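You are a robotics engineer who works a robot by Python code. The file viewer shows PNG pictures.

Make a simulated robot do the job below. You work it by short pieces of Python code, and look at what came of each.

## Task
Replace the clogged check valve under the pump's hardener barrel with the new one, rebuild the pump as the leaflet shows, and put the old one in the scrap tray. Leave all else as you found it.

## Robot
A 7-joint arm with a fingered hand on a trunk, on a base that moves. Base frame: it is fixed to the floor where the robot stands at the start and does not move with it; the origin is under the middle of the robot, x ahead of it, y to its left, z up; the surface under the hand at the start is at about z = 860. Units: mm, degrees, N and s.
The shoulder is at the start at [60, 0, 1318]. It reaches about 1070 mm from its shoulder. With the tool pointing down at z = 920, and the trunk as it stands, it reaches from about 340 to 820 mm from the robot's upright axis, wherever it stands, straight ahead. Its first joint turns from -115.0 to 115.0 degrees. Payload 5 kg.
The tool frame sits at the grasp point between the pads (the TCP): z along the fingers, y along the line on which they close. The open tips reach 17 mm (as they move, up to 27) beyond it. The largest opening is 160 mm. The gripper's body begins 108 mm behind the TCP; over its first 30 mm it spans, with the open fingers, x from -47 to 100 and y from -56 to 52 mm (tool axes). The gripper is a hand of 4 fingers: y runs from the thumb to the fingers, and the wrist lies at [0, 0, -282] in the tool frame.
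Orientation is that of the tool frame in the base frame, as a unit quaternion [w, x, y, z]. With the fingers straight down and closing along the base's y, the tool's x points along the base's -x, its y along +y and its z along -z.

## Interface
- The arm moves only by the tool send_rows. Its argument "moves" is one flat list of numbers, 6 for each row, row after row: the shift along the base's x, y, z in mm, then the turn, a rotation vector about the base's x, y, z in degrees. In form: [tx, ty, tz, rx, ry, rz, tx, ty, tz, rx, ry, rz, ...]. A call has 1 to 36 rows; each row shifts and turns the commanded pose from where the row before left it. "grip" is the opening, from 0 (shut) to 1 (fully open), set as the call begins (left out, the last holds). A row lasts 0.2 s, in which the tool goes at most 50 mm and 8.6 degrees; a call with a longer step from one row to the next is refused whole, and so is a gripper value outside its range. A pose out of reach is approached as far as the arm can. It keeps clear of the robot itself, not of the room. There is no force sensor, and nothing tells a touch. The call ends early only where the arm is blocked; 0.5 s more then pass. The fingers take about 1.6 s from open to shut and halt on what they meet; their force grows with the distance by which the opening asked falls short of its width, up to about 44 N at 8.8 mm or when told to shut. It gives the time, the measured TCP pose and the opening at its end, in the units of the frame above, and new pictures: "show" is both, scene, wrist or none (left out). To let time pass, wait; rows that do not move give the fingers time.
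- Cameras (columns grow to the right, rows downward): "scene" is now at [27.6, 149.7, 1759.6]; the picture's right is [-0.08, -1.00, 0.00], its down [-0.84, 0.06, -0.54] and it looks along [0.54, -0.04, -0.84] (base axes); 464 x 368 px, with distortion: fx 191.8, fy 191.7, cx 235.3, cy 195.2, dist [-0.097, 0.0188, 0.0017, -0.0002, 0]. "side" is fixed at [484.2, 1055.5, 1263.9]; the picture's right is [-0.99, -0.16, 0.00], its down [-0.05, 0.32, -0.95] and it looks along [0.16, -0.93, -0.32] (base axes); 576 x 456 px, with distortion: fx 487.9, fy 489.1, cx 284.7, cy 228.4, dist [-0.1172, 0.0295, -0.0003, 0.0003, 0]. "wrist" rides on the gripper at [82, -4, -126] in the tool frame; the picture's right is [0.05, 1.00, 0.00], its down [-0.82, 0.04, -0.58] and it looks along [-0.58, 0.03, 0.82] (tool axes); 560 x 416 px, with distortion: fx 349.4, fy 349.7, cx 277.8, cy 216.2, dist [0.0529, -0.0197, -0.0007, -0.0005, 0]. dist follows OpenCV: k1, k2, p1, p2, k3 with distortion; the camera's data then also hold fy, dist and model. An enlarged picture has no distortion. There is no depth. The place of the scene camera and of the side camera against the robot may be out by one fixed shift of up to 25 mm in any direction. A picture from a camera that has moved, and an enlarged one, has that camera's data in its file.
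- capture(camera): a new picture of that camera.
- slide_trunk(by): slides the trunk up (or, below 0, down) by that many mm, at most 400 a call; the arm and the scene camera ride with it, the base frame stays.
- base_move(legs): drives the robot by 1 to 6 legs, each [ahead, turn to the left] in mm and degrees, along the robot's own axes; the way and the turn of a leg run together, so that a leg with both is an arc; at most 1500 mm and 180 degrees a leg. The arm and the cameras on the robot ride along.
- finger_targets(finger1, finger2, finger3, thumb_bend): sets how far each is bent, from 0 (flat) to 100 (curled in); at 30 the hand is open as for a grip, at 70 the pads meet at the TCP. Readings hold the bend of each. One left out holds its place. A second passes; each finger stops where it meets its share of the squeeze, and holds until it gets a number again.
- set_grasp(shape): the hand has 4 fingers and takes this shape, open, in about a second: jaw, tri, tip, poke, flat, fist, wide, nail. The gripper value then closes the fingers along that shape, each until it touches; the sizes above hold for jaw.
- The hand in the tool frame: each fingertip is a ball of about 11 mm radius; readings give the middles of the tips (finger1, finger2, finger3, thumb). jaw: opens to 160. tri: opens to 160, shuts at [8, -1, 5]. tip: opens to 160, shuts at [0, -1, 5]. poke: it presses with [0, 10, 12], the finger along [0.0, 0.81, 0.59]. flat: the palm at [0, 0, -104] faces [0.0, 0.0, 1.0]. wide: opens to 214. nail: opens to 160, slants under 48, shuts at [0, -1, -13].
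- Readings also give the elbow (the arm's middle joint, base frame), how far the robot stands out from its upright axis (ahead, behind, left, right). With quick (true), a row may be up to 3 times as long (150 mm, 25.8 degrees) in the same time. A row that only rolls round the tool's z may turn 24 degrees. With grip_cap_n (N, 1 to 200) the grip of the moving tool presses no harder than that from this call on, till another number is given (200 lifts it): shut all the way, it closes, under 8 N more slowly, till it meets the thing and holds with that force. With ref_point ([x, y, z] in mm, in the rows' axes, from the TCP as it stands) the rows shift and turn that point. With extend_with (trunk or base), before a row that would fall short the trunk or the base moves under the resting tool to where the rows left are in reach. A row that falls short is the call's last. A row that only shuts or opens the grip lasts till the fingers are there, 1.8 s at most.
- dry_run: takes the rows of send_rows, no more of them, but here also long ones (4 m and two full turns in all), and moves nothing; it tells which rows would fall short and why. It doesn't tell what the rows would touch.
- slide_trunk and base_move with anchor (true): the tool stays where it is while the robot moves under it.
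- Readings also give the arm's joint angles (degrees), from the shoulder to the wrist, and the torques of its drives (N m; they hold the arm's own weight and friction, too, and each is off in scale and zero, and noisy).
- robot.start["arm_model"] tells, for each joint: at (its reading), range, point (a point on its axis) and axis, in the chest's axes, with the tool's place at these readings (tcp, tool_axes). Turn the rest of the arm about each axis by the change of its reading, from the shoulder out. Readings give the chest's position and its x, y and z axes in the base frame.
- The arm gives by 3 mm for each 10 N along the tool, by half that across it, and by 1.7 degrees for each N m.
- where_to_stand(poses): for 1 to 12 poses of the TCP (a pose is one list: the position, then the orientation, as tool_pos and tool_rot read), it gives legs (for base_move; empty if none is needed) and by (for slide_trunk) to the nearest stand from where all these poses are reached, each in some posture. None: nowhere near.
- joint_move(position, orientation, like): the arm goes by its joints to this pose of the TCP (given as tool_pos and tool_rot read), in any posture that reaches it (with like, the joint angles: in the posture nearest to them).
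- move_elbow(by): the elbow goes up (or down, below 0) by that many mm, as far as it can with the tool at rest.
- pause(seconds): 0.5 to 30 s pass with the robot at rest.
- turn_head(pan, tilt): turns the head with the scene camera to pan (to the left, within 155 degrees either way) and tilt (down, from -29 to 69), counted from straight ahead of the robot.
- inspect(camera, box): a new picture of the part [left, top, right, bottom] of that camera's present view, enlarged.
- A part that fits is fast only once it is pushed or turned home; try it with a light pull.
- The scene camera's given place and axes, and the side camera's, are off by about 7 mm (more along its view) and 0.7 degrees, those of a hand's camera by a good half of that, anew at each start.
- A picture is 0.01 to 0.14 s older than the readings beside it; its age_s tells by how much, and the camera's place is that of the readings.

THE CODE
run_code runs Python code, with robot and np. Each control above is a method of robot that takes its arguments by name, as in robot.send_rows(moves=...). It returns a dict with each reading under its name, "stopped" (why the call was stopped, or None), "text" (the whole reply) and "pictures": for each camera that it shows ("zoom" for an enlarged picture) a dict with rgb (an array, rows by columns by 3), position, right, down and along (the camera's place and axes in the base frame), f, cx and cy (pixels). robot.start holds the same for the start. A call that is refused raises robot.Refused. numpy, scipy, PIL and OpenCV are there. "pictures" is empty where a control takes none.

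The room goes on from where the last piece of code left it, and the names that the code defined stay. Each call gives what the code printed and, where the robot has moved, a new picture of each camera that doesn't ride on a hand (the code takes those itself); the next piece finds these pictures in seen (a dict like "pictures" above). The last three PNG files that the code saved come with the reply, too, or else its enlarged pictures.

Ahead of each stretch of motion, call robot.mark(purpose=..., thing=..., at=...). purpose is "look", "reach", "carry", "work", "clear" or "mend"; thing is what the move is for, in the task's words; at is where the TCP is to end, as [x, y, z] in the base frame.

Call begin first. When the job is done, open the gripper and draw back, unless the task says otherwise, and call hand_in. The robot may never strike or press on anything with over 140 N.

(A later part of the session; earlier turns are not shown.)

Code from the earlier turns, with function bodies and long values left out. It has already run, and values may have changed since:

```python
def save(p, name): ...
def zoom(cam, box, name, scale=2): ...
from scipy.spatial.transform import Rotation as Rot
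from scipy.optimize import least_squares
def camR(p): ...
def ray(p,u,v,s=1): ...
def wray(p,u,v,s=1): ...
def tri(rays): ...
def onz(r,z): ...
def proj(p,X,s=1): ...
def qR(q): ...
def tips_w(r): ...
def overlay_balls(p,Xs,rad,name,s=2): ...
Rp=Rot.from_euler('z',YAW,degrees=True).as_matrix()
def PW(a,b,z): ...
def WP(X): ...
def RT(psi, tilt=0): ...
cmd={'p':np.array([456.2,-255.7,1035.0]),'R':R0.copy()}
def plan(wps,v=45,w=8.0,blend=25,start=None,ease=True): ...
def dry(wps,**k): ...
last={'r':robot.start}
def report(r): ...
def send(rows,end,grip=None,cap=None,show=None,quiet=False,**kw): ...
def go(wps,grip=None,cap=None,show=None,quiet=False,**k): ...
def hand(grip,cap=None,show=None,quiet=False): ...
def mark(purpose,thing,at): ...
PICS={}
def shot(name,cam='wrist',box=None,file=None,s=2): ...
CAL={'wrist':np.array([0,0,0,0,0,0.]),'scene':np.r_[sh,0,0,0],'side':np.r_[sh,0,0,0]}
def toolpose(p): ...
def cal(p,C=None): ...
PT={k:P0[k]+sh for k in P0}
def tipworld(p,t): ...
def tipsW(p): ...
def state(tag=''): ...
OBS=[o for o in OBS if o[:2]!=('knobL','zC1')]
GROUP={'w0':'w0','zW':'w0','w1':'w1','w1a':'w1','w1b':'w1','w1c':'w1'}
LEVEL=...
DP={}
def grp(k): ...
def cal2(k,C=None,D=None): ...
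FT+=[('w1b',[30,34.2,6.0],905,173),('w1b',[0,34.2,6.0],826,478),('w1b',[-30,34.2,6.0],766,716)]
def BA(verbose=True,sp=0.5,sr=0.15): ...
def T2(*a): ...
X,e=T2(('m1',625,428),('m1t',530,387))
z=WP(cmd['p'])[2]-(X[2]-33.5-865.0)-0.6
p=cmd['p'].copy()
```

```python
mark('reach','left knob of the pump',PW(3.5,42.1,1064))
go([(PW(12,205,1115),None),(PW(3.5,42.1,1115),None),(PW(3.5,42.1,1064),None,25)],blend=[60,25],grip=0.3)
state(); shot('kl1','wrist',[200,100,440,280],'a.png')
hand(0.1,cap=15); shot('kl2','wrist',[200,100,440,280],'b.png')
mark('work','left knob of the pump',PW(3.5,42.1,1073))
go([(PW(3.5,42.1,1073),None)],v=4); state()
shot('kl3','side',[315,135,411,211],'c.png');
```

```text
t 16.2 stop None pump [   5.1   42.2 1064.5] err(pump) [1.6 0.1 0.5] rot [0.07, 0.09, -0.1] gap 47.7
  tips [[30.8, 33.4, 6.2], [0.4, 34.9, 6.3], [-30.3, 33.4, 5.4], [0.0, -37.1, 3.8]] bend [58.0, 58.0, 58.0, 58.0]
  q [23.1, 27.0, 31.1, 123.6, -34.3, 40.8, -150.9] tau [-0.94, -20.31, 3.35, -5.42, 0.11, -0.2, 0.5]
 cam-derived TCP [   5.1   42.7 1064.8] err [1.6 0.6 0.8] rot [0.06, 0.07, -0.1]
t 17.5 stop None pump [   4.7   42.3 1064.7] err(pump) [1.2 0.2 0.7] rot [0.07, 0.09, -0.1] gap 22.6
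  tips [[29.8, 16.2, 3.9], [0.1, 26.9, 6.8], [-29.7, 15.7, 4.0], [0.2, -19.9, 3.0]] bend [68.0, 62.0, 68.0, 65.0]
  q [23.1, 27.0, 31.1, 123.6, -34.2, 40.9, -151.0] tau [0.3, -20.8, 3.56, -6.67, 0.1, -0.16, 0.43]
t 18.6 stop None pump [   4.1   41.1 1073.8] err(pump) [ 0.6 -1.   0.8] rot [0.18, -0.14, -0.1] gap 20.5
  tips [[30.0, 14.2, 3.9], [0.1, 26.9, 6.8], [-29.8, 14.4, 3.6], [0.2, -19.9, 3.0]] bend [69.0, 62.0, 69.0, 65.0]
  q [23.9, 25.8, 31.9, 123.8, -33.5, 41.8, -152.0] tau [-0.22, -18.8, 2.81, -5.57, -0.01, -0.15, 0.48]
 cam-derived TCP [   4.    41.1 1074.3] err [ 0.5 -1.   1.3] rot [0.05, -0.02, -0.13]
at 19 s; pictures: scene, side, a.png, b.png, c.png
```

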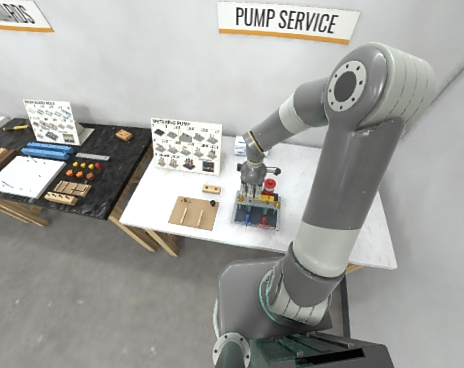

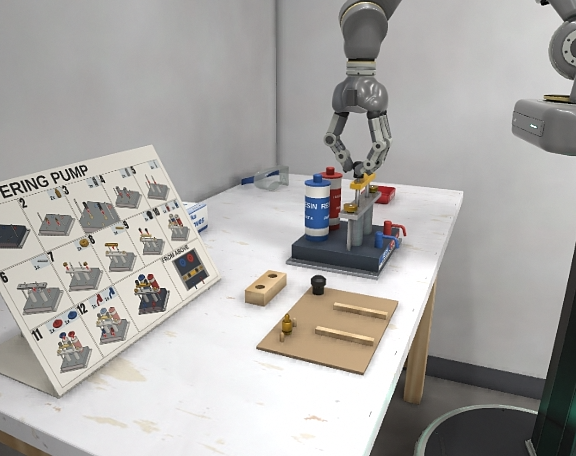

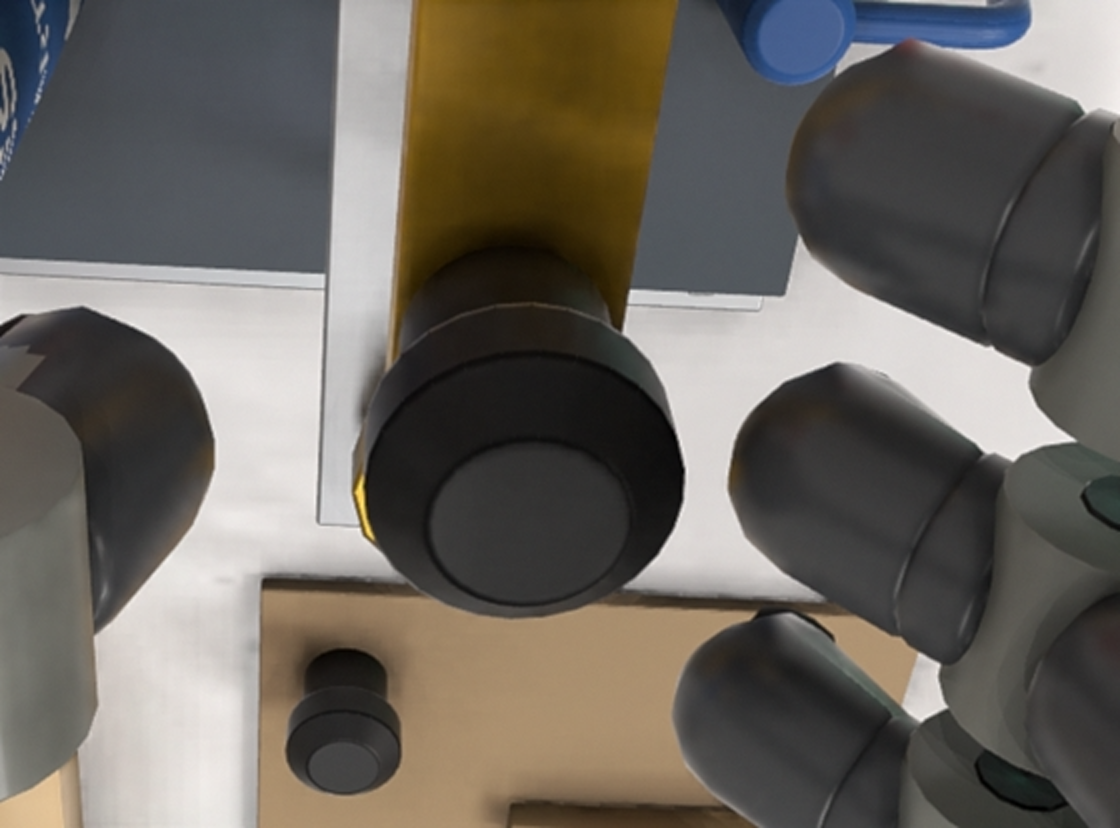

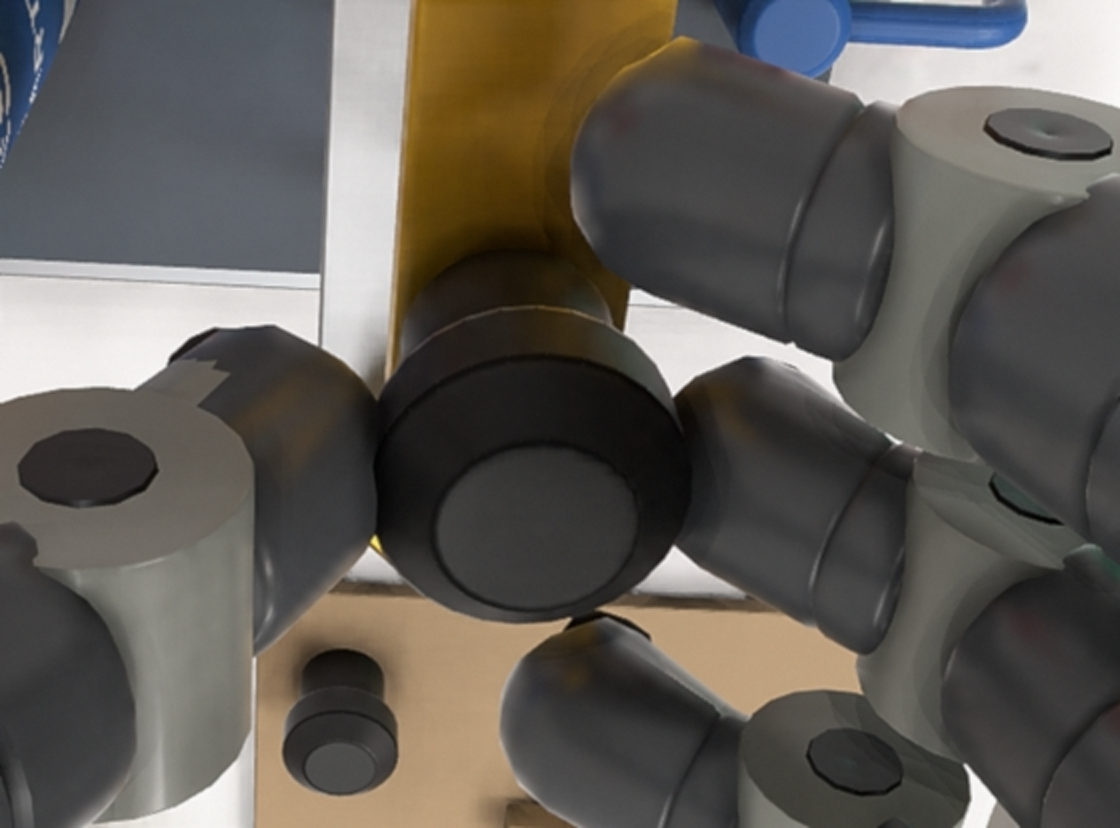

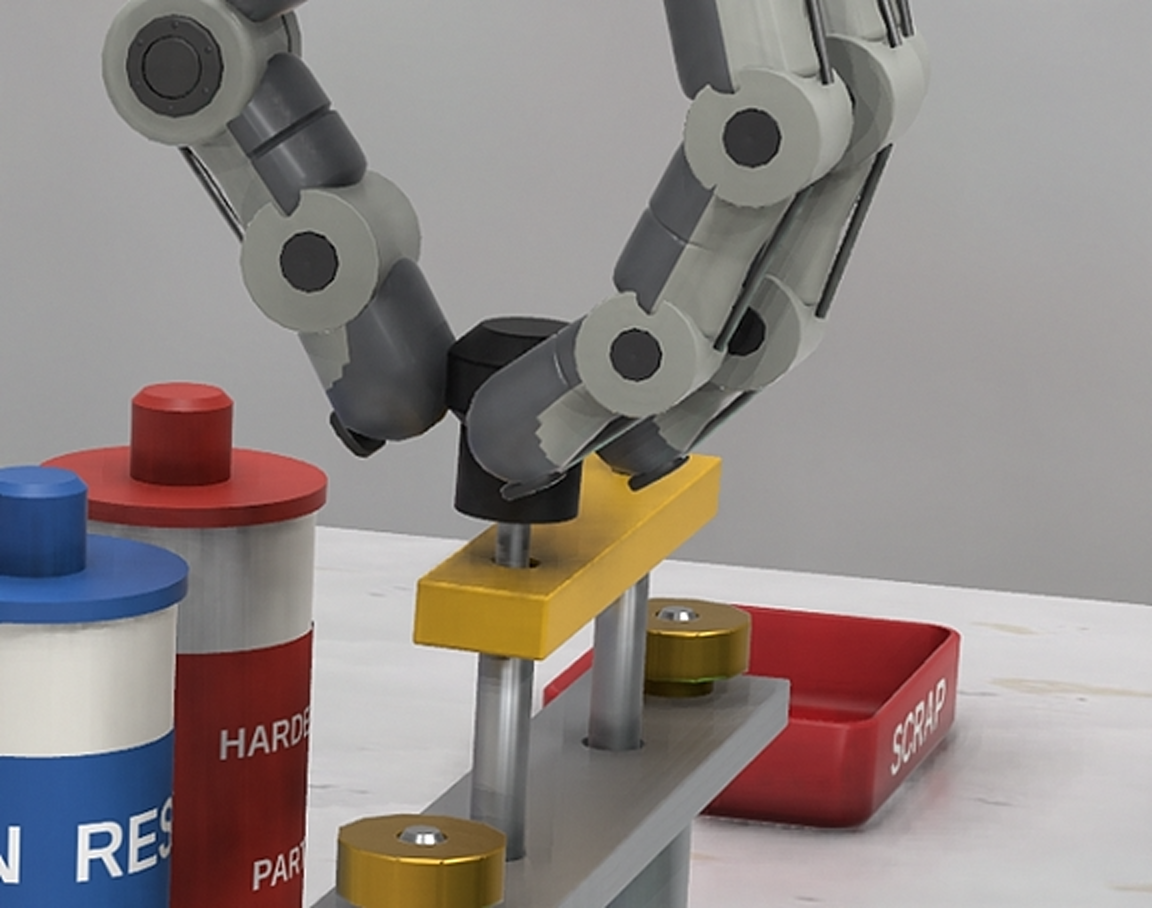

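```python
mark('carry','left knob of the pump',PW(17,303,891))
go([(PW(3.5,42.1,1086),None,10),(PW(3.5,42.1,1115),None,30),(PW(15,250,1085),None),(PW(17,303,990),None),(PW(17,303,897),None,35),(PW(17,303,890.7),None,4)],blend=[3,22,60,40,2])
state()
mark('clear','left knob of the pump',PW(17,303,960))
hand(0.3); KL_park=dict(cmd)
shot('kl4','wrist',[200,100,440,280],'a.png')
mark('reach','yoke of the pump',PW(0,0,1037))
go([(PW(17,303,960),None,35),(PW(10,215,1100),None),(PW(0,0,1100),None),(PW(0,0,1075),None,25)],blend=[30,60,20])
state()
shot('y0',file='b.png'); shot('y0s','side',[315,135,411,211],'c.png');
```

```text
t 21.6 stop None pump [ 16.1 304.7 891.9] err(pump) [-0.9  1.7  1.2] rot [0.16, 0.02, -0.1] gap 19.6
  tips [[30.0, 14.2, 3.9], [0.0, 25.9, 6.9], [-29.8, 14.4, 3.6], [0.0, -19.9, 3.9]] bend [69.0, 62.0, 69.0, 66.0]
  q [-11.9, 60.9, 23.3, 91.0, -46.8, 41.5, -121.6] tau [0.12, -30.12, 4.56, -5.37, 0.14, -0.21, 0.35]
 cam-derived TCP [ 16.2 305.4 892.6] err [-0.8  2.4  1.9] rot [0.0, -0.04, -0.01]
t 23.0 stop None pump [ 17.2 304.2 891.1] err(pump) [0.2 1.2 0.4] rot [0.16, 0.02, -0.1] gap 48.3
  tips [[30.3, 34.9, 6.5], [0.1, 35.3, 6.3], [-30.4, 33.8, 6.5], [-0.3, -35.6, 4.3]] bend [58.0, 58.0, 58.0, 58.0]
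  q [-11.9, 61.0, 23.3, 91.0, -46.9, 41.4, -121.6] tau [-0.57, -31.2, 4.72, -4.87, 0.15, -0.15, 0.41]
t 25.9 stop None pump [  -0.3   -1.2 1074.7] err(pump) [-0.3 -1.2 -0.3] rot [0.16, 0.02, -0.1] gap 48.4
  tips [[30.3, 34.9, 6.5], [0.0, 34.4, 6.2], [-30.4, 33.8, 6.5], [0.3, -36.6, 3.9]] bend [58.0, 58.0, 58.0, 58.0]
  q [30.1, 24.1, 32.4, 126.5, -32.7, 40.5, -157.2] tau [-0.38, -18.08, 2.28, -6.31, 0.15, -0.07, 0.42]
 cam-derived TCP [  -0.3   -0.1 1073.6] err [-0.3 -0.1 -1.4] rot [0.06, -0.02, -0.04]
at 26 s; pictures: scene, side, a.png, b.png, c.png
```

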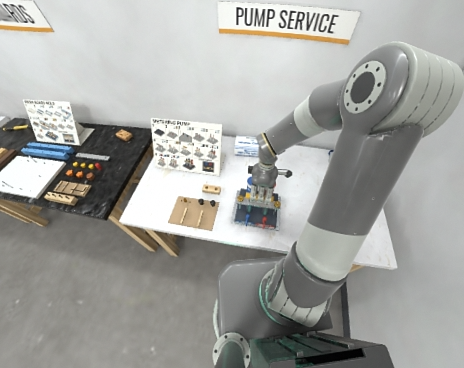

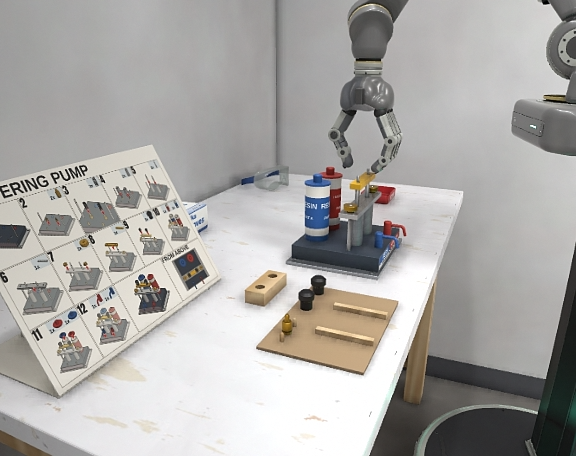

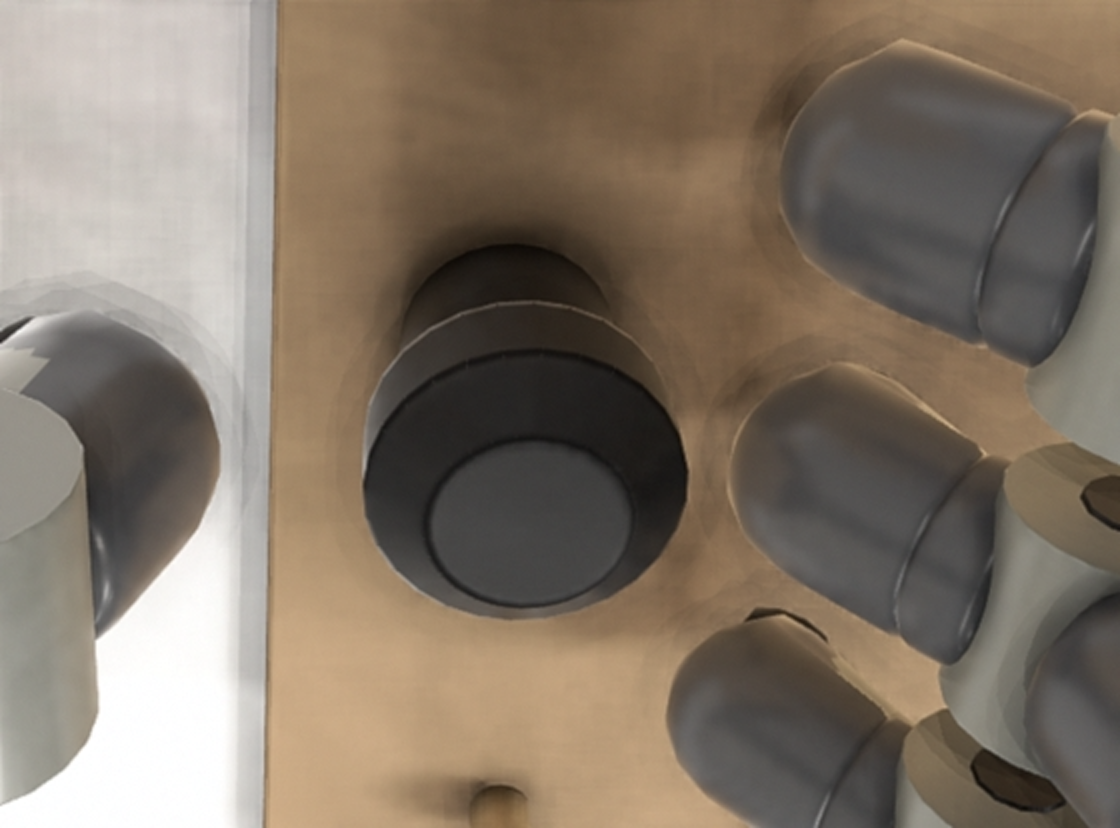

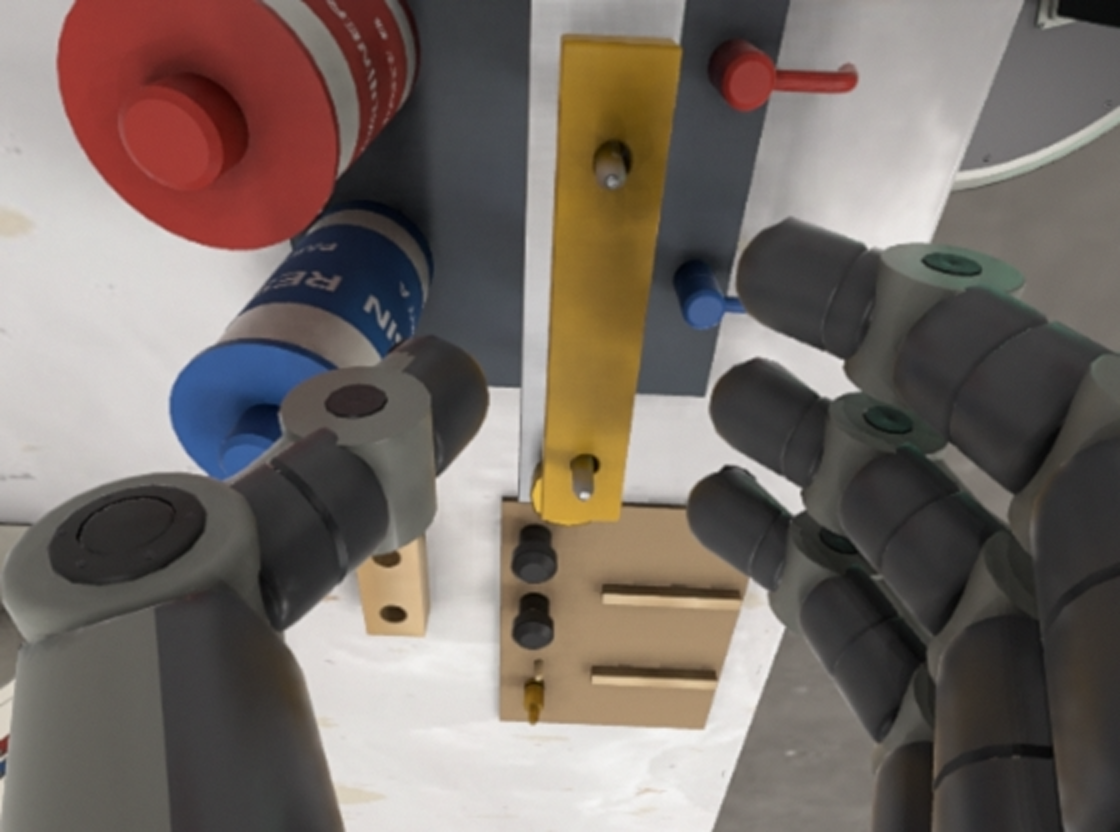

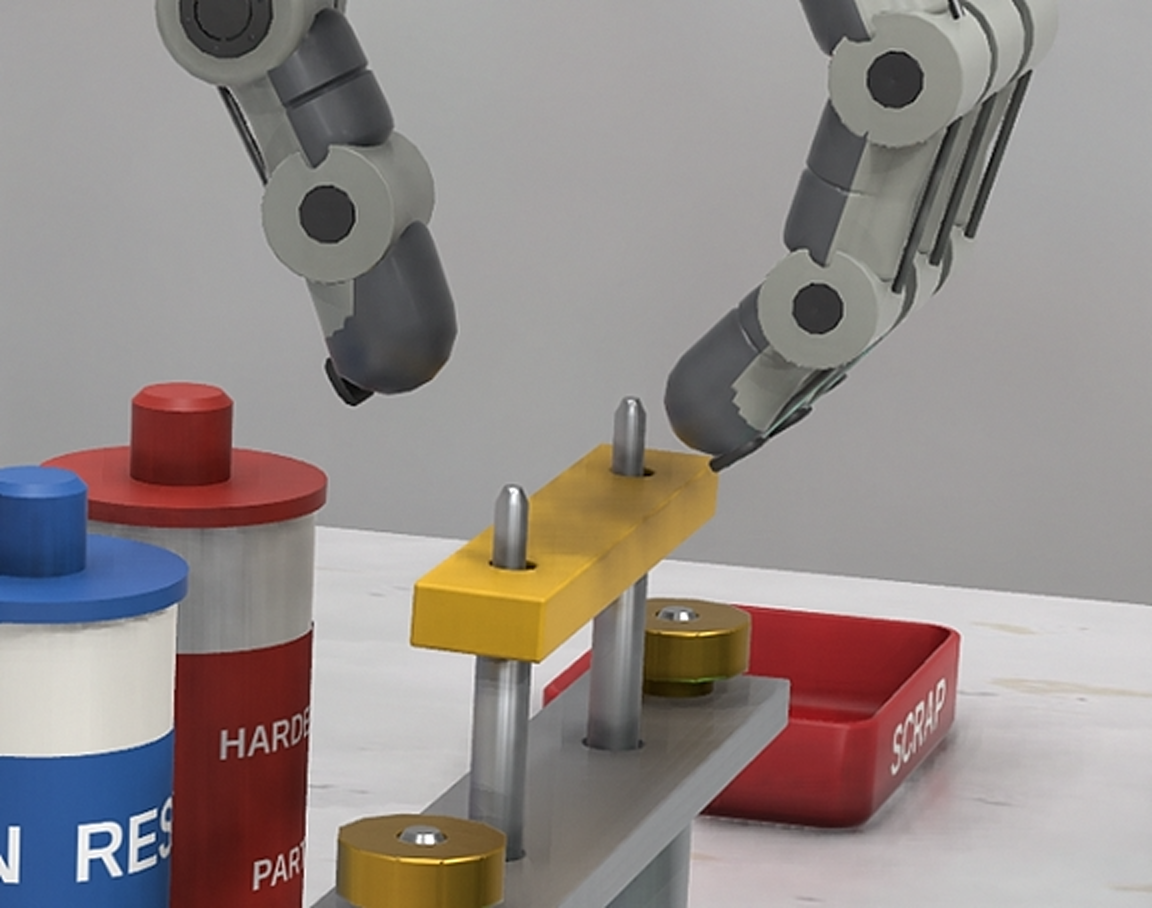

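```python
go([(PW(0,0,1036.8),None)],v=20,grip=0.24); state()
shot('y1',file='a.png')
hand(0.05,cap=15); state()
shot('y2',file='b.png')
mark('carry','yoke of the pump',PW(-54,327.7,886))
go([(PW(0,0,1068),None)],v=8); state()
shot('y3'); shot('y3s','side',[315,135,411,211],'c.png');
```

```text
t 26.9 stop None pump [  -0.1   -0.9 1038.3] err(pump) [-0.1 -0.9  1.5] rot [0.16, 0.02, -0.1] gap 39.0
  tips [[30.0, 30.3, 6.4], [-0.2, 29.1, 6.1], [-29.7, 30.1, 5.5], [0.1, -30.2, 3.3]] bend [60.0, 61.0, 60.0, 61.0]
  q [26.8, 28.8, 28.9, 126.7, -36.0, 35.3, -151.6] tau [-0.49, -19.32, 2.93, -4.42, 0.0, -0.1, 0.37]
 cam-derived TCP [   1.6   -0.2 1037.5] err [ 1.6 -0.2  0.7] rot [0.06, 0.09, -0.17]
t 28.1 stop None pump [   0.2    0.1 1038.5] err(pump) [0.2 0.1 1.7] rot [0.16, 0.02, -0.1] gap 20.1
  tips [[30.1, 21.4, 6.7], [0.4, 21.1, 6.2], [-30.2, 21.3, 5.8], [-0.4, -20.8, 4.3]] bend [65.0, 65.0, 65.0, 65.0]
  q [26.7, 28.8, 28.8, 126.7, -36.1, 35.2, -151.5] tau [-0.26, -20.45, 3.34, -4.7, 0.17, -0.01, 0.41]
 cam-derived TCP [   1.4   -0.2 1035.9] err [ 1.4 -0.2 -0.9] rot [0.03, 0.02, -0.11]
t 29.4 stop None pump [   0.2    0.1 1068.8] err(pump) [0.2 0.1 0.8] rot [0.16, 0.02, -0.1] gap 19.5
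  tips [[30.1, 21.4, 6.7], [0.4, 21.1, 6.2], [-30.2, 21.3, 5.8], [-0.4, -20.8, 4.3]] bend [65.0, 65.0, 65.0, 65.0]
  q [29.6, 25.0, 32.1, 126.5, -33.5, 39.6, -155.9] tau [-0.19, -18.7, 2.54, -5.78, 0.17, -0.02, 0.31]
 cam-derived TCP [   1.5   -1.  1069.1] err [ 1.5 -1.   1.1] rot [0.01, 0.03, -0.16]
at 29 s; pictures: scene, side, a.png, b.png, c.png
```

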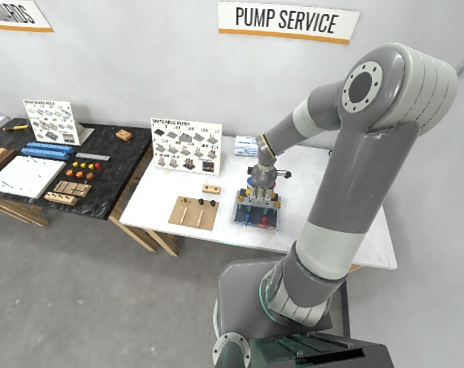

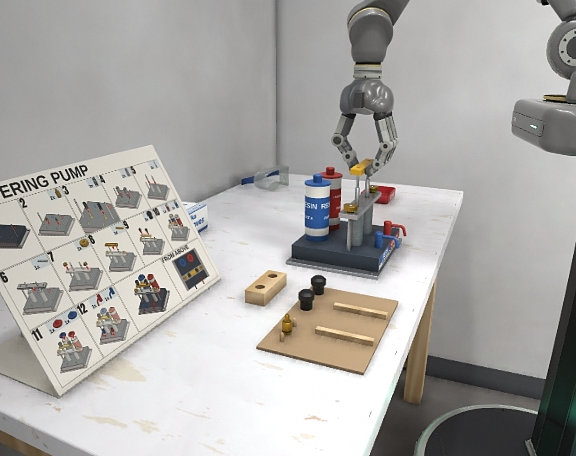

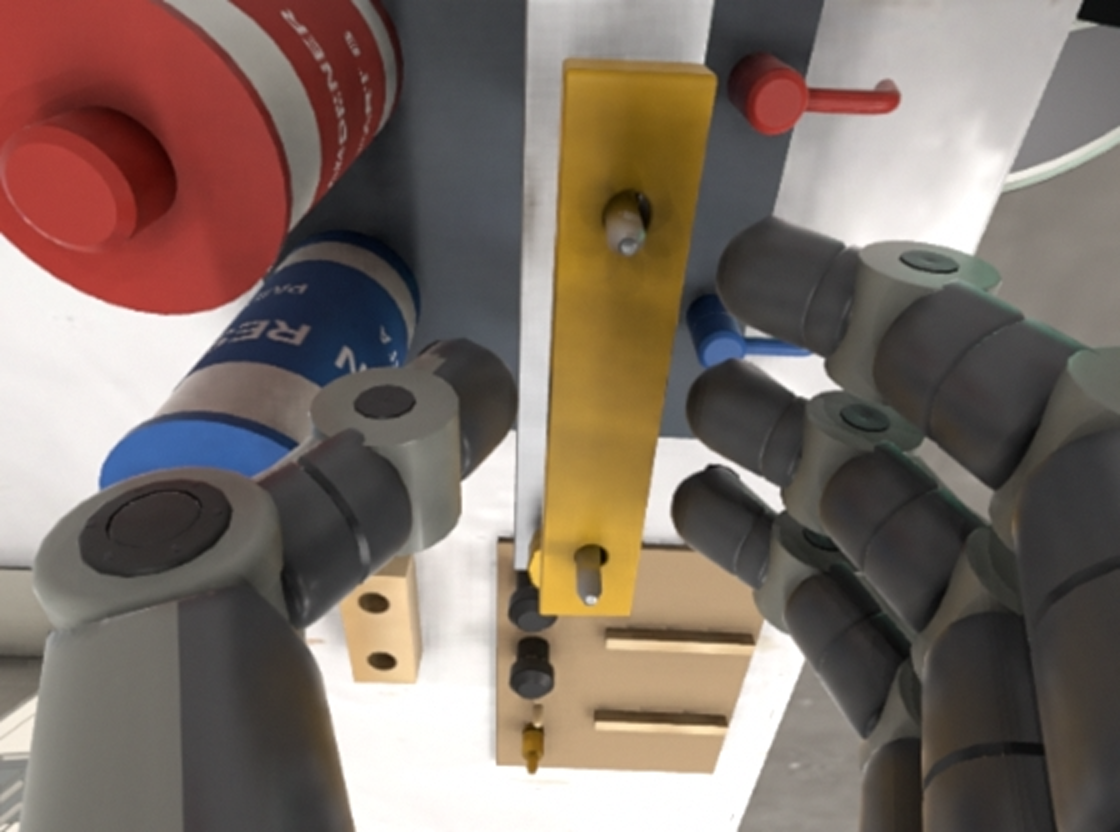

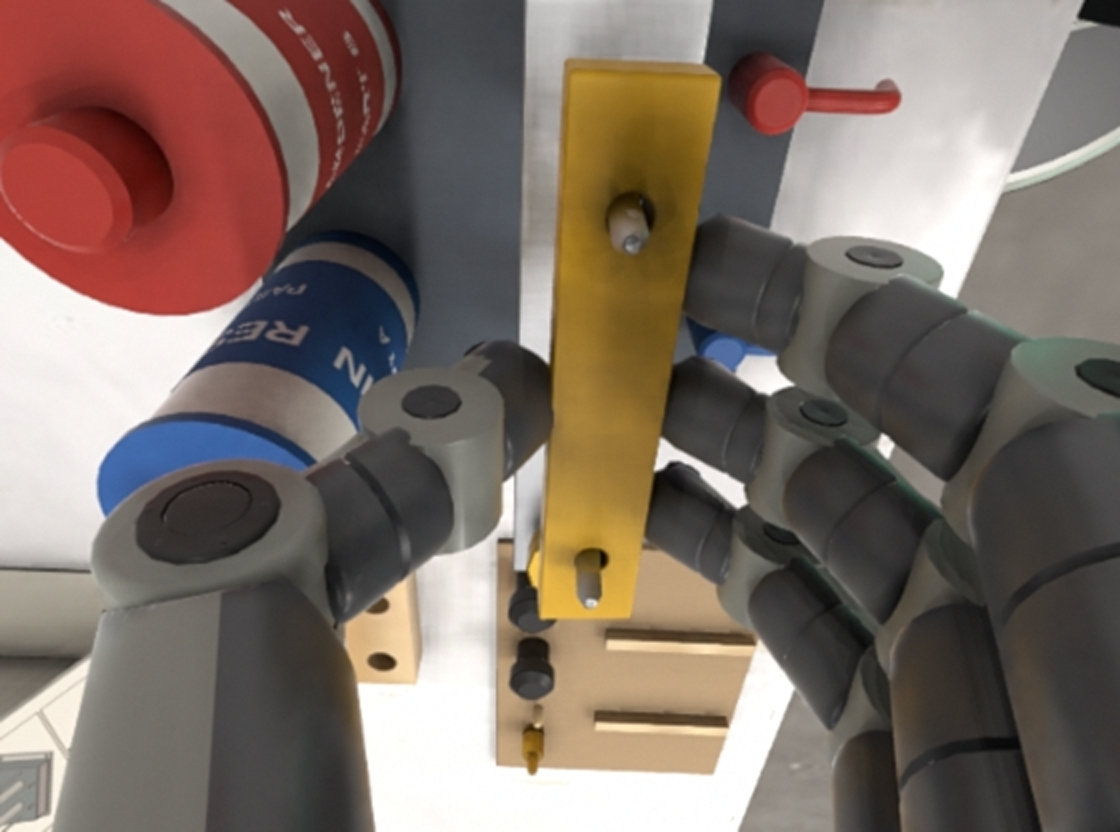

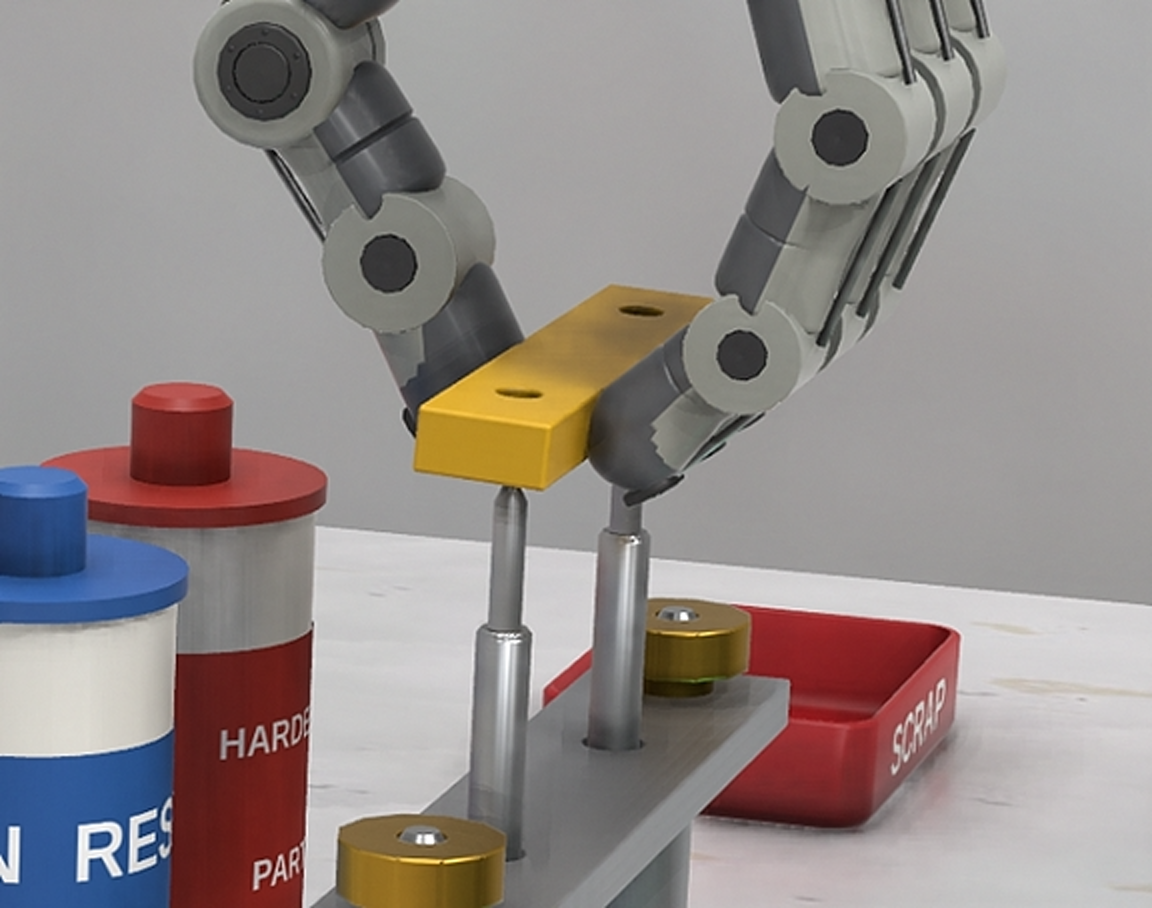

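```python
go([(PW(0,0,1090),None,25),(PW(-45,260,1075),None),(PW(-54,326.5,985),None),(PW(-54,326.5,896),None,35)],blend=[15,60,40])
state(); shot('y4',file='a.png'); shot('y4s','side',[280,255,400,350],'b.png');
```

```text
t 32.5 stop None pump [-54.  326.7 894.5] err(pump) [-0.   0.2 -1.5] rot [0.07, 0.09, -0.1] gap 19.4
  tips [[30.1, 21.4, 6.7], [0.4, 21.1, 6.2], [-30.2, 21.3, 5.8], [-0.4, -20.8, 4.3]] bend [65.0, 65.0, 65.0, 65.0]
  q [-18.6, 57.5, 22.0, 98.0, -46.0, 36.9, -111.7] tau [-0.13, -29.41, 3.7, -4.36, 0.1, -0.18, 0.41]
 cam-derived TCP [-54.3 327.  895.2] err [-0.3  0.5 -0.8] rot [-0.08, 0.11, -0.1]
at 32 s; pictures: scene, side, a.png, b.png
```

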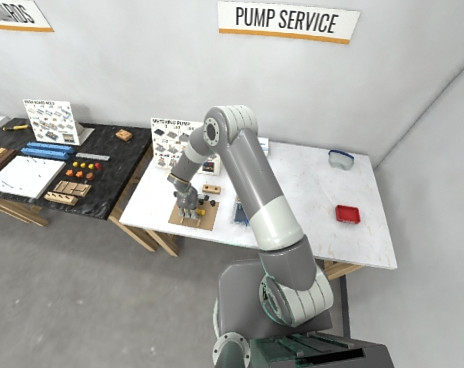

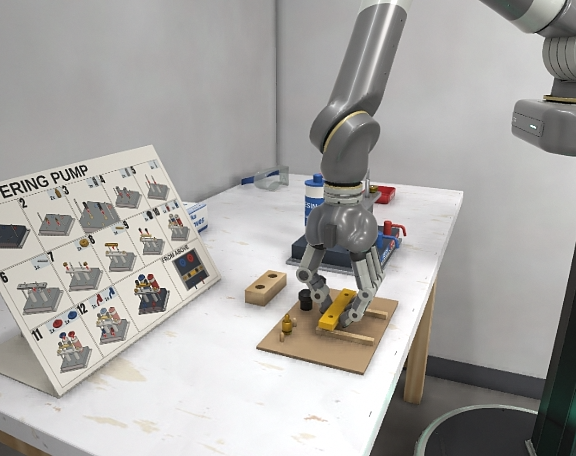

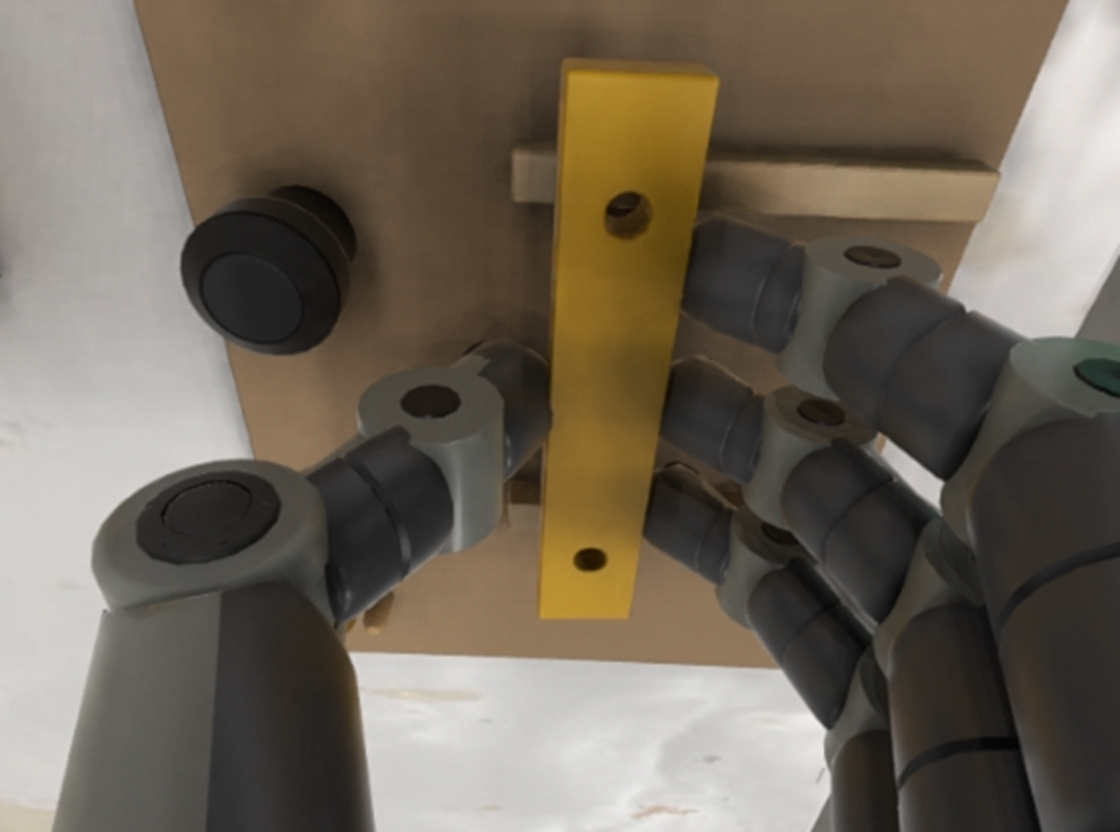

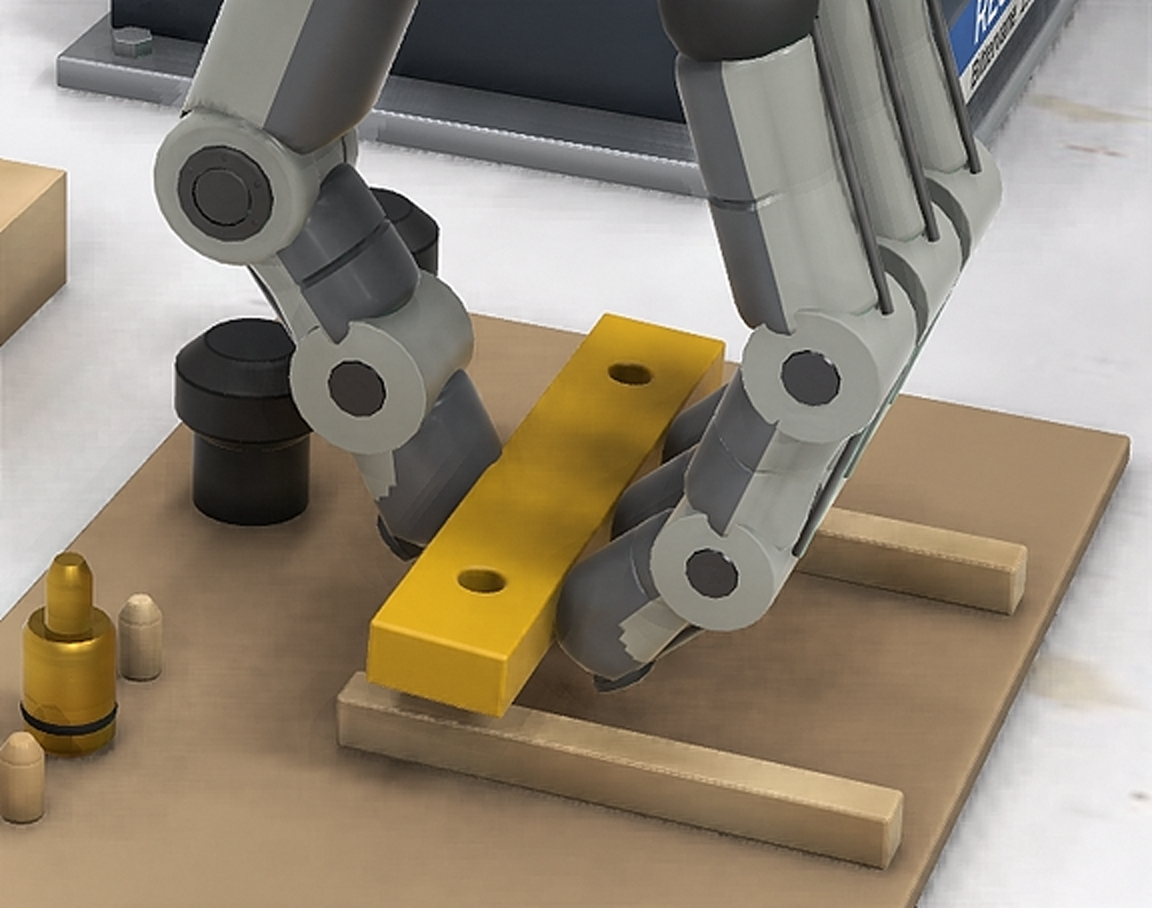

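```python
a,e=T2(('y4',628,215),('y4s',630,374)); b,e2=T2(('y4',590,559),('y4s',481,580)); print(WP(a),e,WP(b),e2)
c,e=T2(('y4',512,199),('y4s',352,690)); 
print(WP(onz(wray(cal2('y4s'),352,688,2),875.6)), WP(onz(wray(cal2('y4'),512,187,2),875.6)))
drop=(a[2]+b[2])/2-10.8-875.6; print(drop)
drop=float(np.clip(drop,8.5,11))
go([(PW(-54,327.2,896-drop-0.5),None)],v=4); state()
shot('y5s','side',[280,255,400,350],'a.png')
mark('clear','yoke of the pump',PW(-54,327,960))
hand(0.23); YK_park=dict(cmd)
shot('y5',file='b.png')
```

```text
[-55.8 284.3 896.8] [0.2, 0.2] [-55.8 367.4 896.7] [0.1, 0.1]
[-36.4 375.  875.6] [-34.7 287.  875.6]
10.344827131723264
t 33.5 stop None pump [-53.7 327.3 886.8] err(pump) [0.3 0.1 1.6] rot [0.07, 0.09, -0.26] gap 19.5
  tips [[30.3, 20.5, 5.8], [0.4, 21.1, 6.2], [-30.2, 21.3, 5.8], [-0.4, -20.8, 4.3]] bend [65.0, 65.0, 65.0, 65.0]
  q [-18.8, 58.6, 21.6, 97.2, -46.2, 36.5, -111.5] tau [0.96, -27.95, 3.11, -3.63, 0.02, 0.46, 0.31]
 cam-derived TCP [-52.2 328.  886.7] err [1.8 0.8 1.6] rot [-0.12, 0.05, -0.12]
t 34.9 stop None pump [-52.6 327.9 886.9] err(pump) [1.4 0.7 1.7] rot [0.16, 0.02, -0.26] gap 37.3
  tips [[30.6, 31.9, 5.9], [-0.2, 29.5, 6.1], [-29.9, 27.2, 6.9], [-0.2, -31.0, 4.1]] bend [59.0, 61.0, 61.0, 61.0]
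  q [-18.8, 58.7, 21.6, 97.2, -46.3, 36.3, -111.4] tau [-0.05, -27.75, 3.86, -3.15, 0.23, 0.7, 0.38]
at 35 s; pictures: scene, side, a.png, b.png
```

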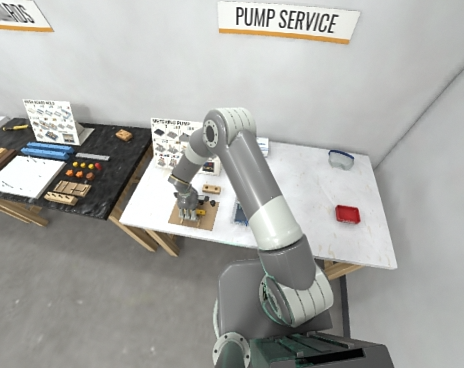

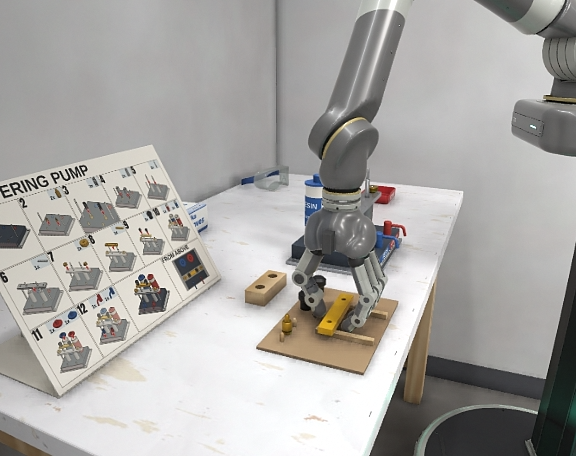

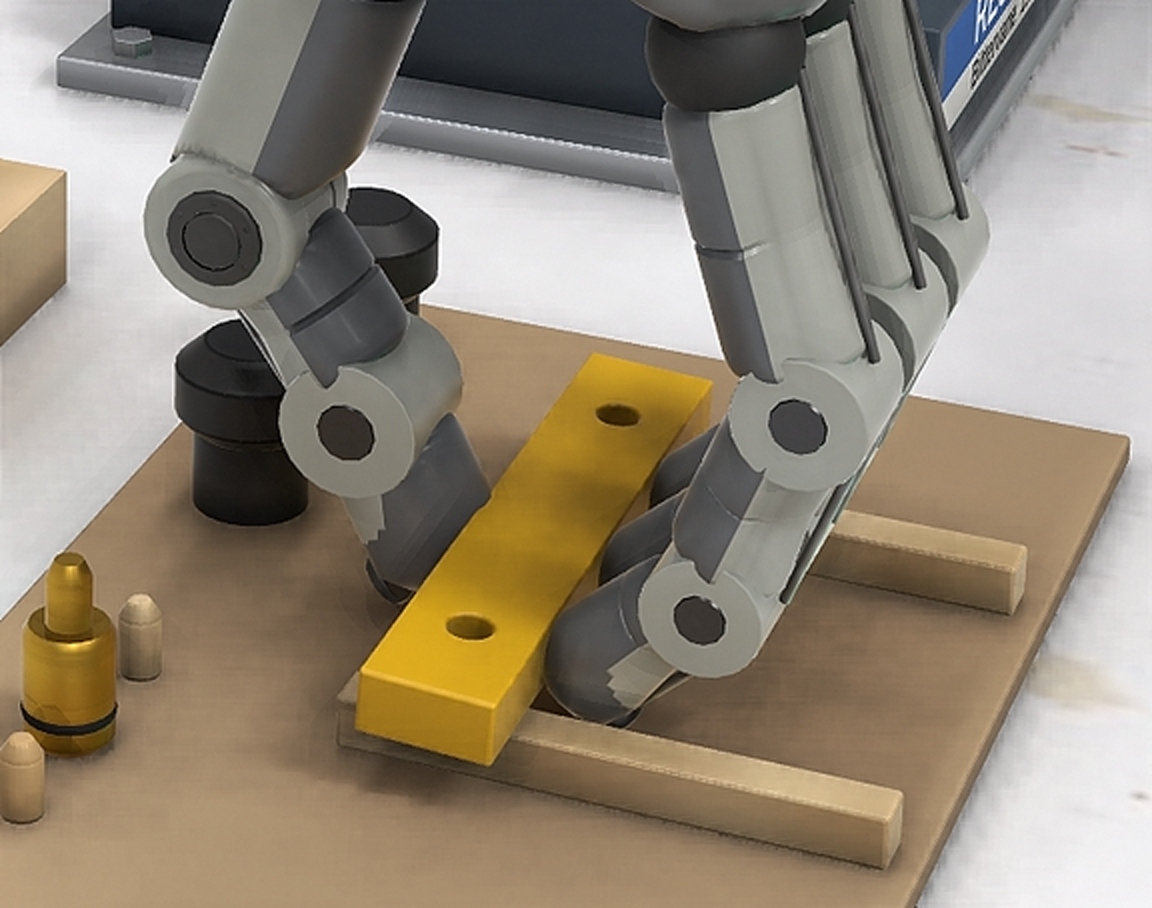

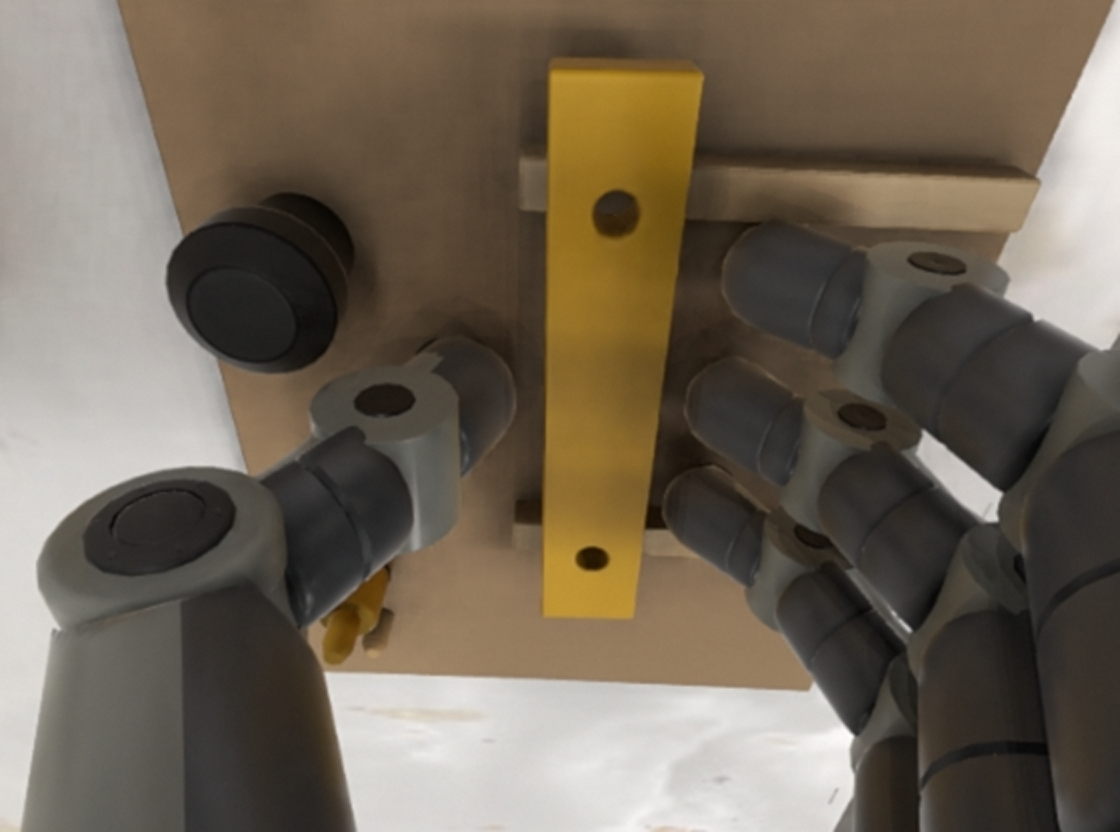

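```python
go([(PW(-54,326.5,900),None,12),(PW(-54,326.5,960),None,35)],blend=3,quiet=True) if False else None
mark('reach','left brass nut of the pump',PW(0,87.8,1003.5))
go([(PW(-54,326.5,900),None,15),(PW(-52,322,975),None,40),(PW(-10,150,1095),None),(PW(0,87.8,1095),None)],blend=[3,40,40])
r=robot.set_grasp(shape='tip'); last['r']=r; report(r)
shot('t0s','side',[290,70,440,230],'a.png')
go([(PW(0,87.8,1050),None)],v=12,grip=0.27); state()
shot('t1s','side',[290,90,440,250],'b.png'); shot('t1',file='c.png');
```

```text
t 37.4 stop None pump [  -1.4   85.5 1096.4] err(pump) [-1.4 -2.3  1.4] rot [0.32, 0.04, -0.1] gap 36.2
  tips [[30.0, 28.6, 7.4], [-0.2, 29.5, 6.1], [-29.9, 27.2, 6.9], [-0.2, -31.0, 4.1]] bend [61.0, 61.0, 61.0, 61.0]
  q [21.2, 24.8, 35.5, 121.4, -34.0, 46.4, -148.7] tau [-0.18, -18.19, 2.81, -6.62, 0.03, 0.04, 0.4]
t 38.3 stop None pump [  -1.4   85.3 1096.2] err(pump) [-1.4 -2.5  1.2] rot [0.09, -0.07, -0.03] gap 159.5
  tips [[29.4, 115.0, -7.7], [0.6, 89.1, 7.3], [-29.4, 115.1, -7.4], [-0.6, -91.2, 4.5]] bend [10.0, 31.0, 10.0, 31.0]
  q [21.1, 24.9, 35.4, 121.3, -34.2, 46.6, -148.5] tau [-0.05, -19.02, 2.89, -6.22, 0.24, -0.11, 0.42]
t 39.8 stop None pump [   0.2   88.5 1051.3] err(pump) [0.2 0.7 1.3] rot [0.09, -0.07, -0.03] gap 80.7
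  tips [[29.7, 123.8, -15.0], [0.0, 42.5, 5.7], [-29.5, 124.0, -15.3], [-0.4, -58.8, 3.3]] bend [2.0, 54.0, 2.0, 46.0]
  q [17.4, 30.4, 31.6, 121.6, -37.8, 40.6, -142.2] tau [0.12, -21.1, 3.6, -5.36, 0.23, -0.14, 0.36]
 cam-derived TCP [   0.1   87.1 1050.3] err [ 0.1 -0.7  0.3] rot [-0.01, 0.04, -0.13]
at 40 s; pictures: scene, side, a.png, b.png, c.png
```

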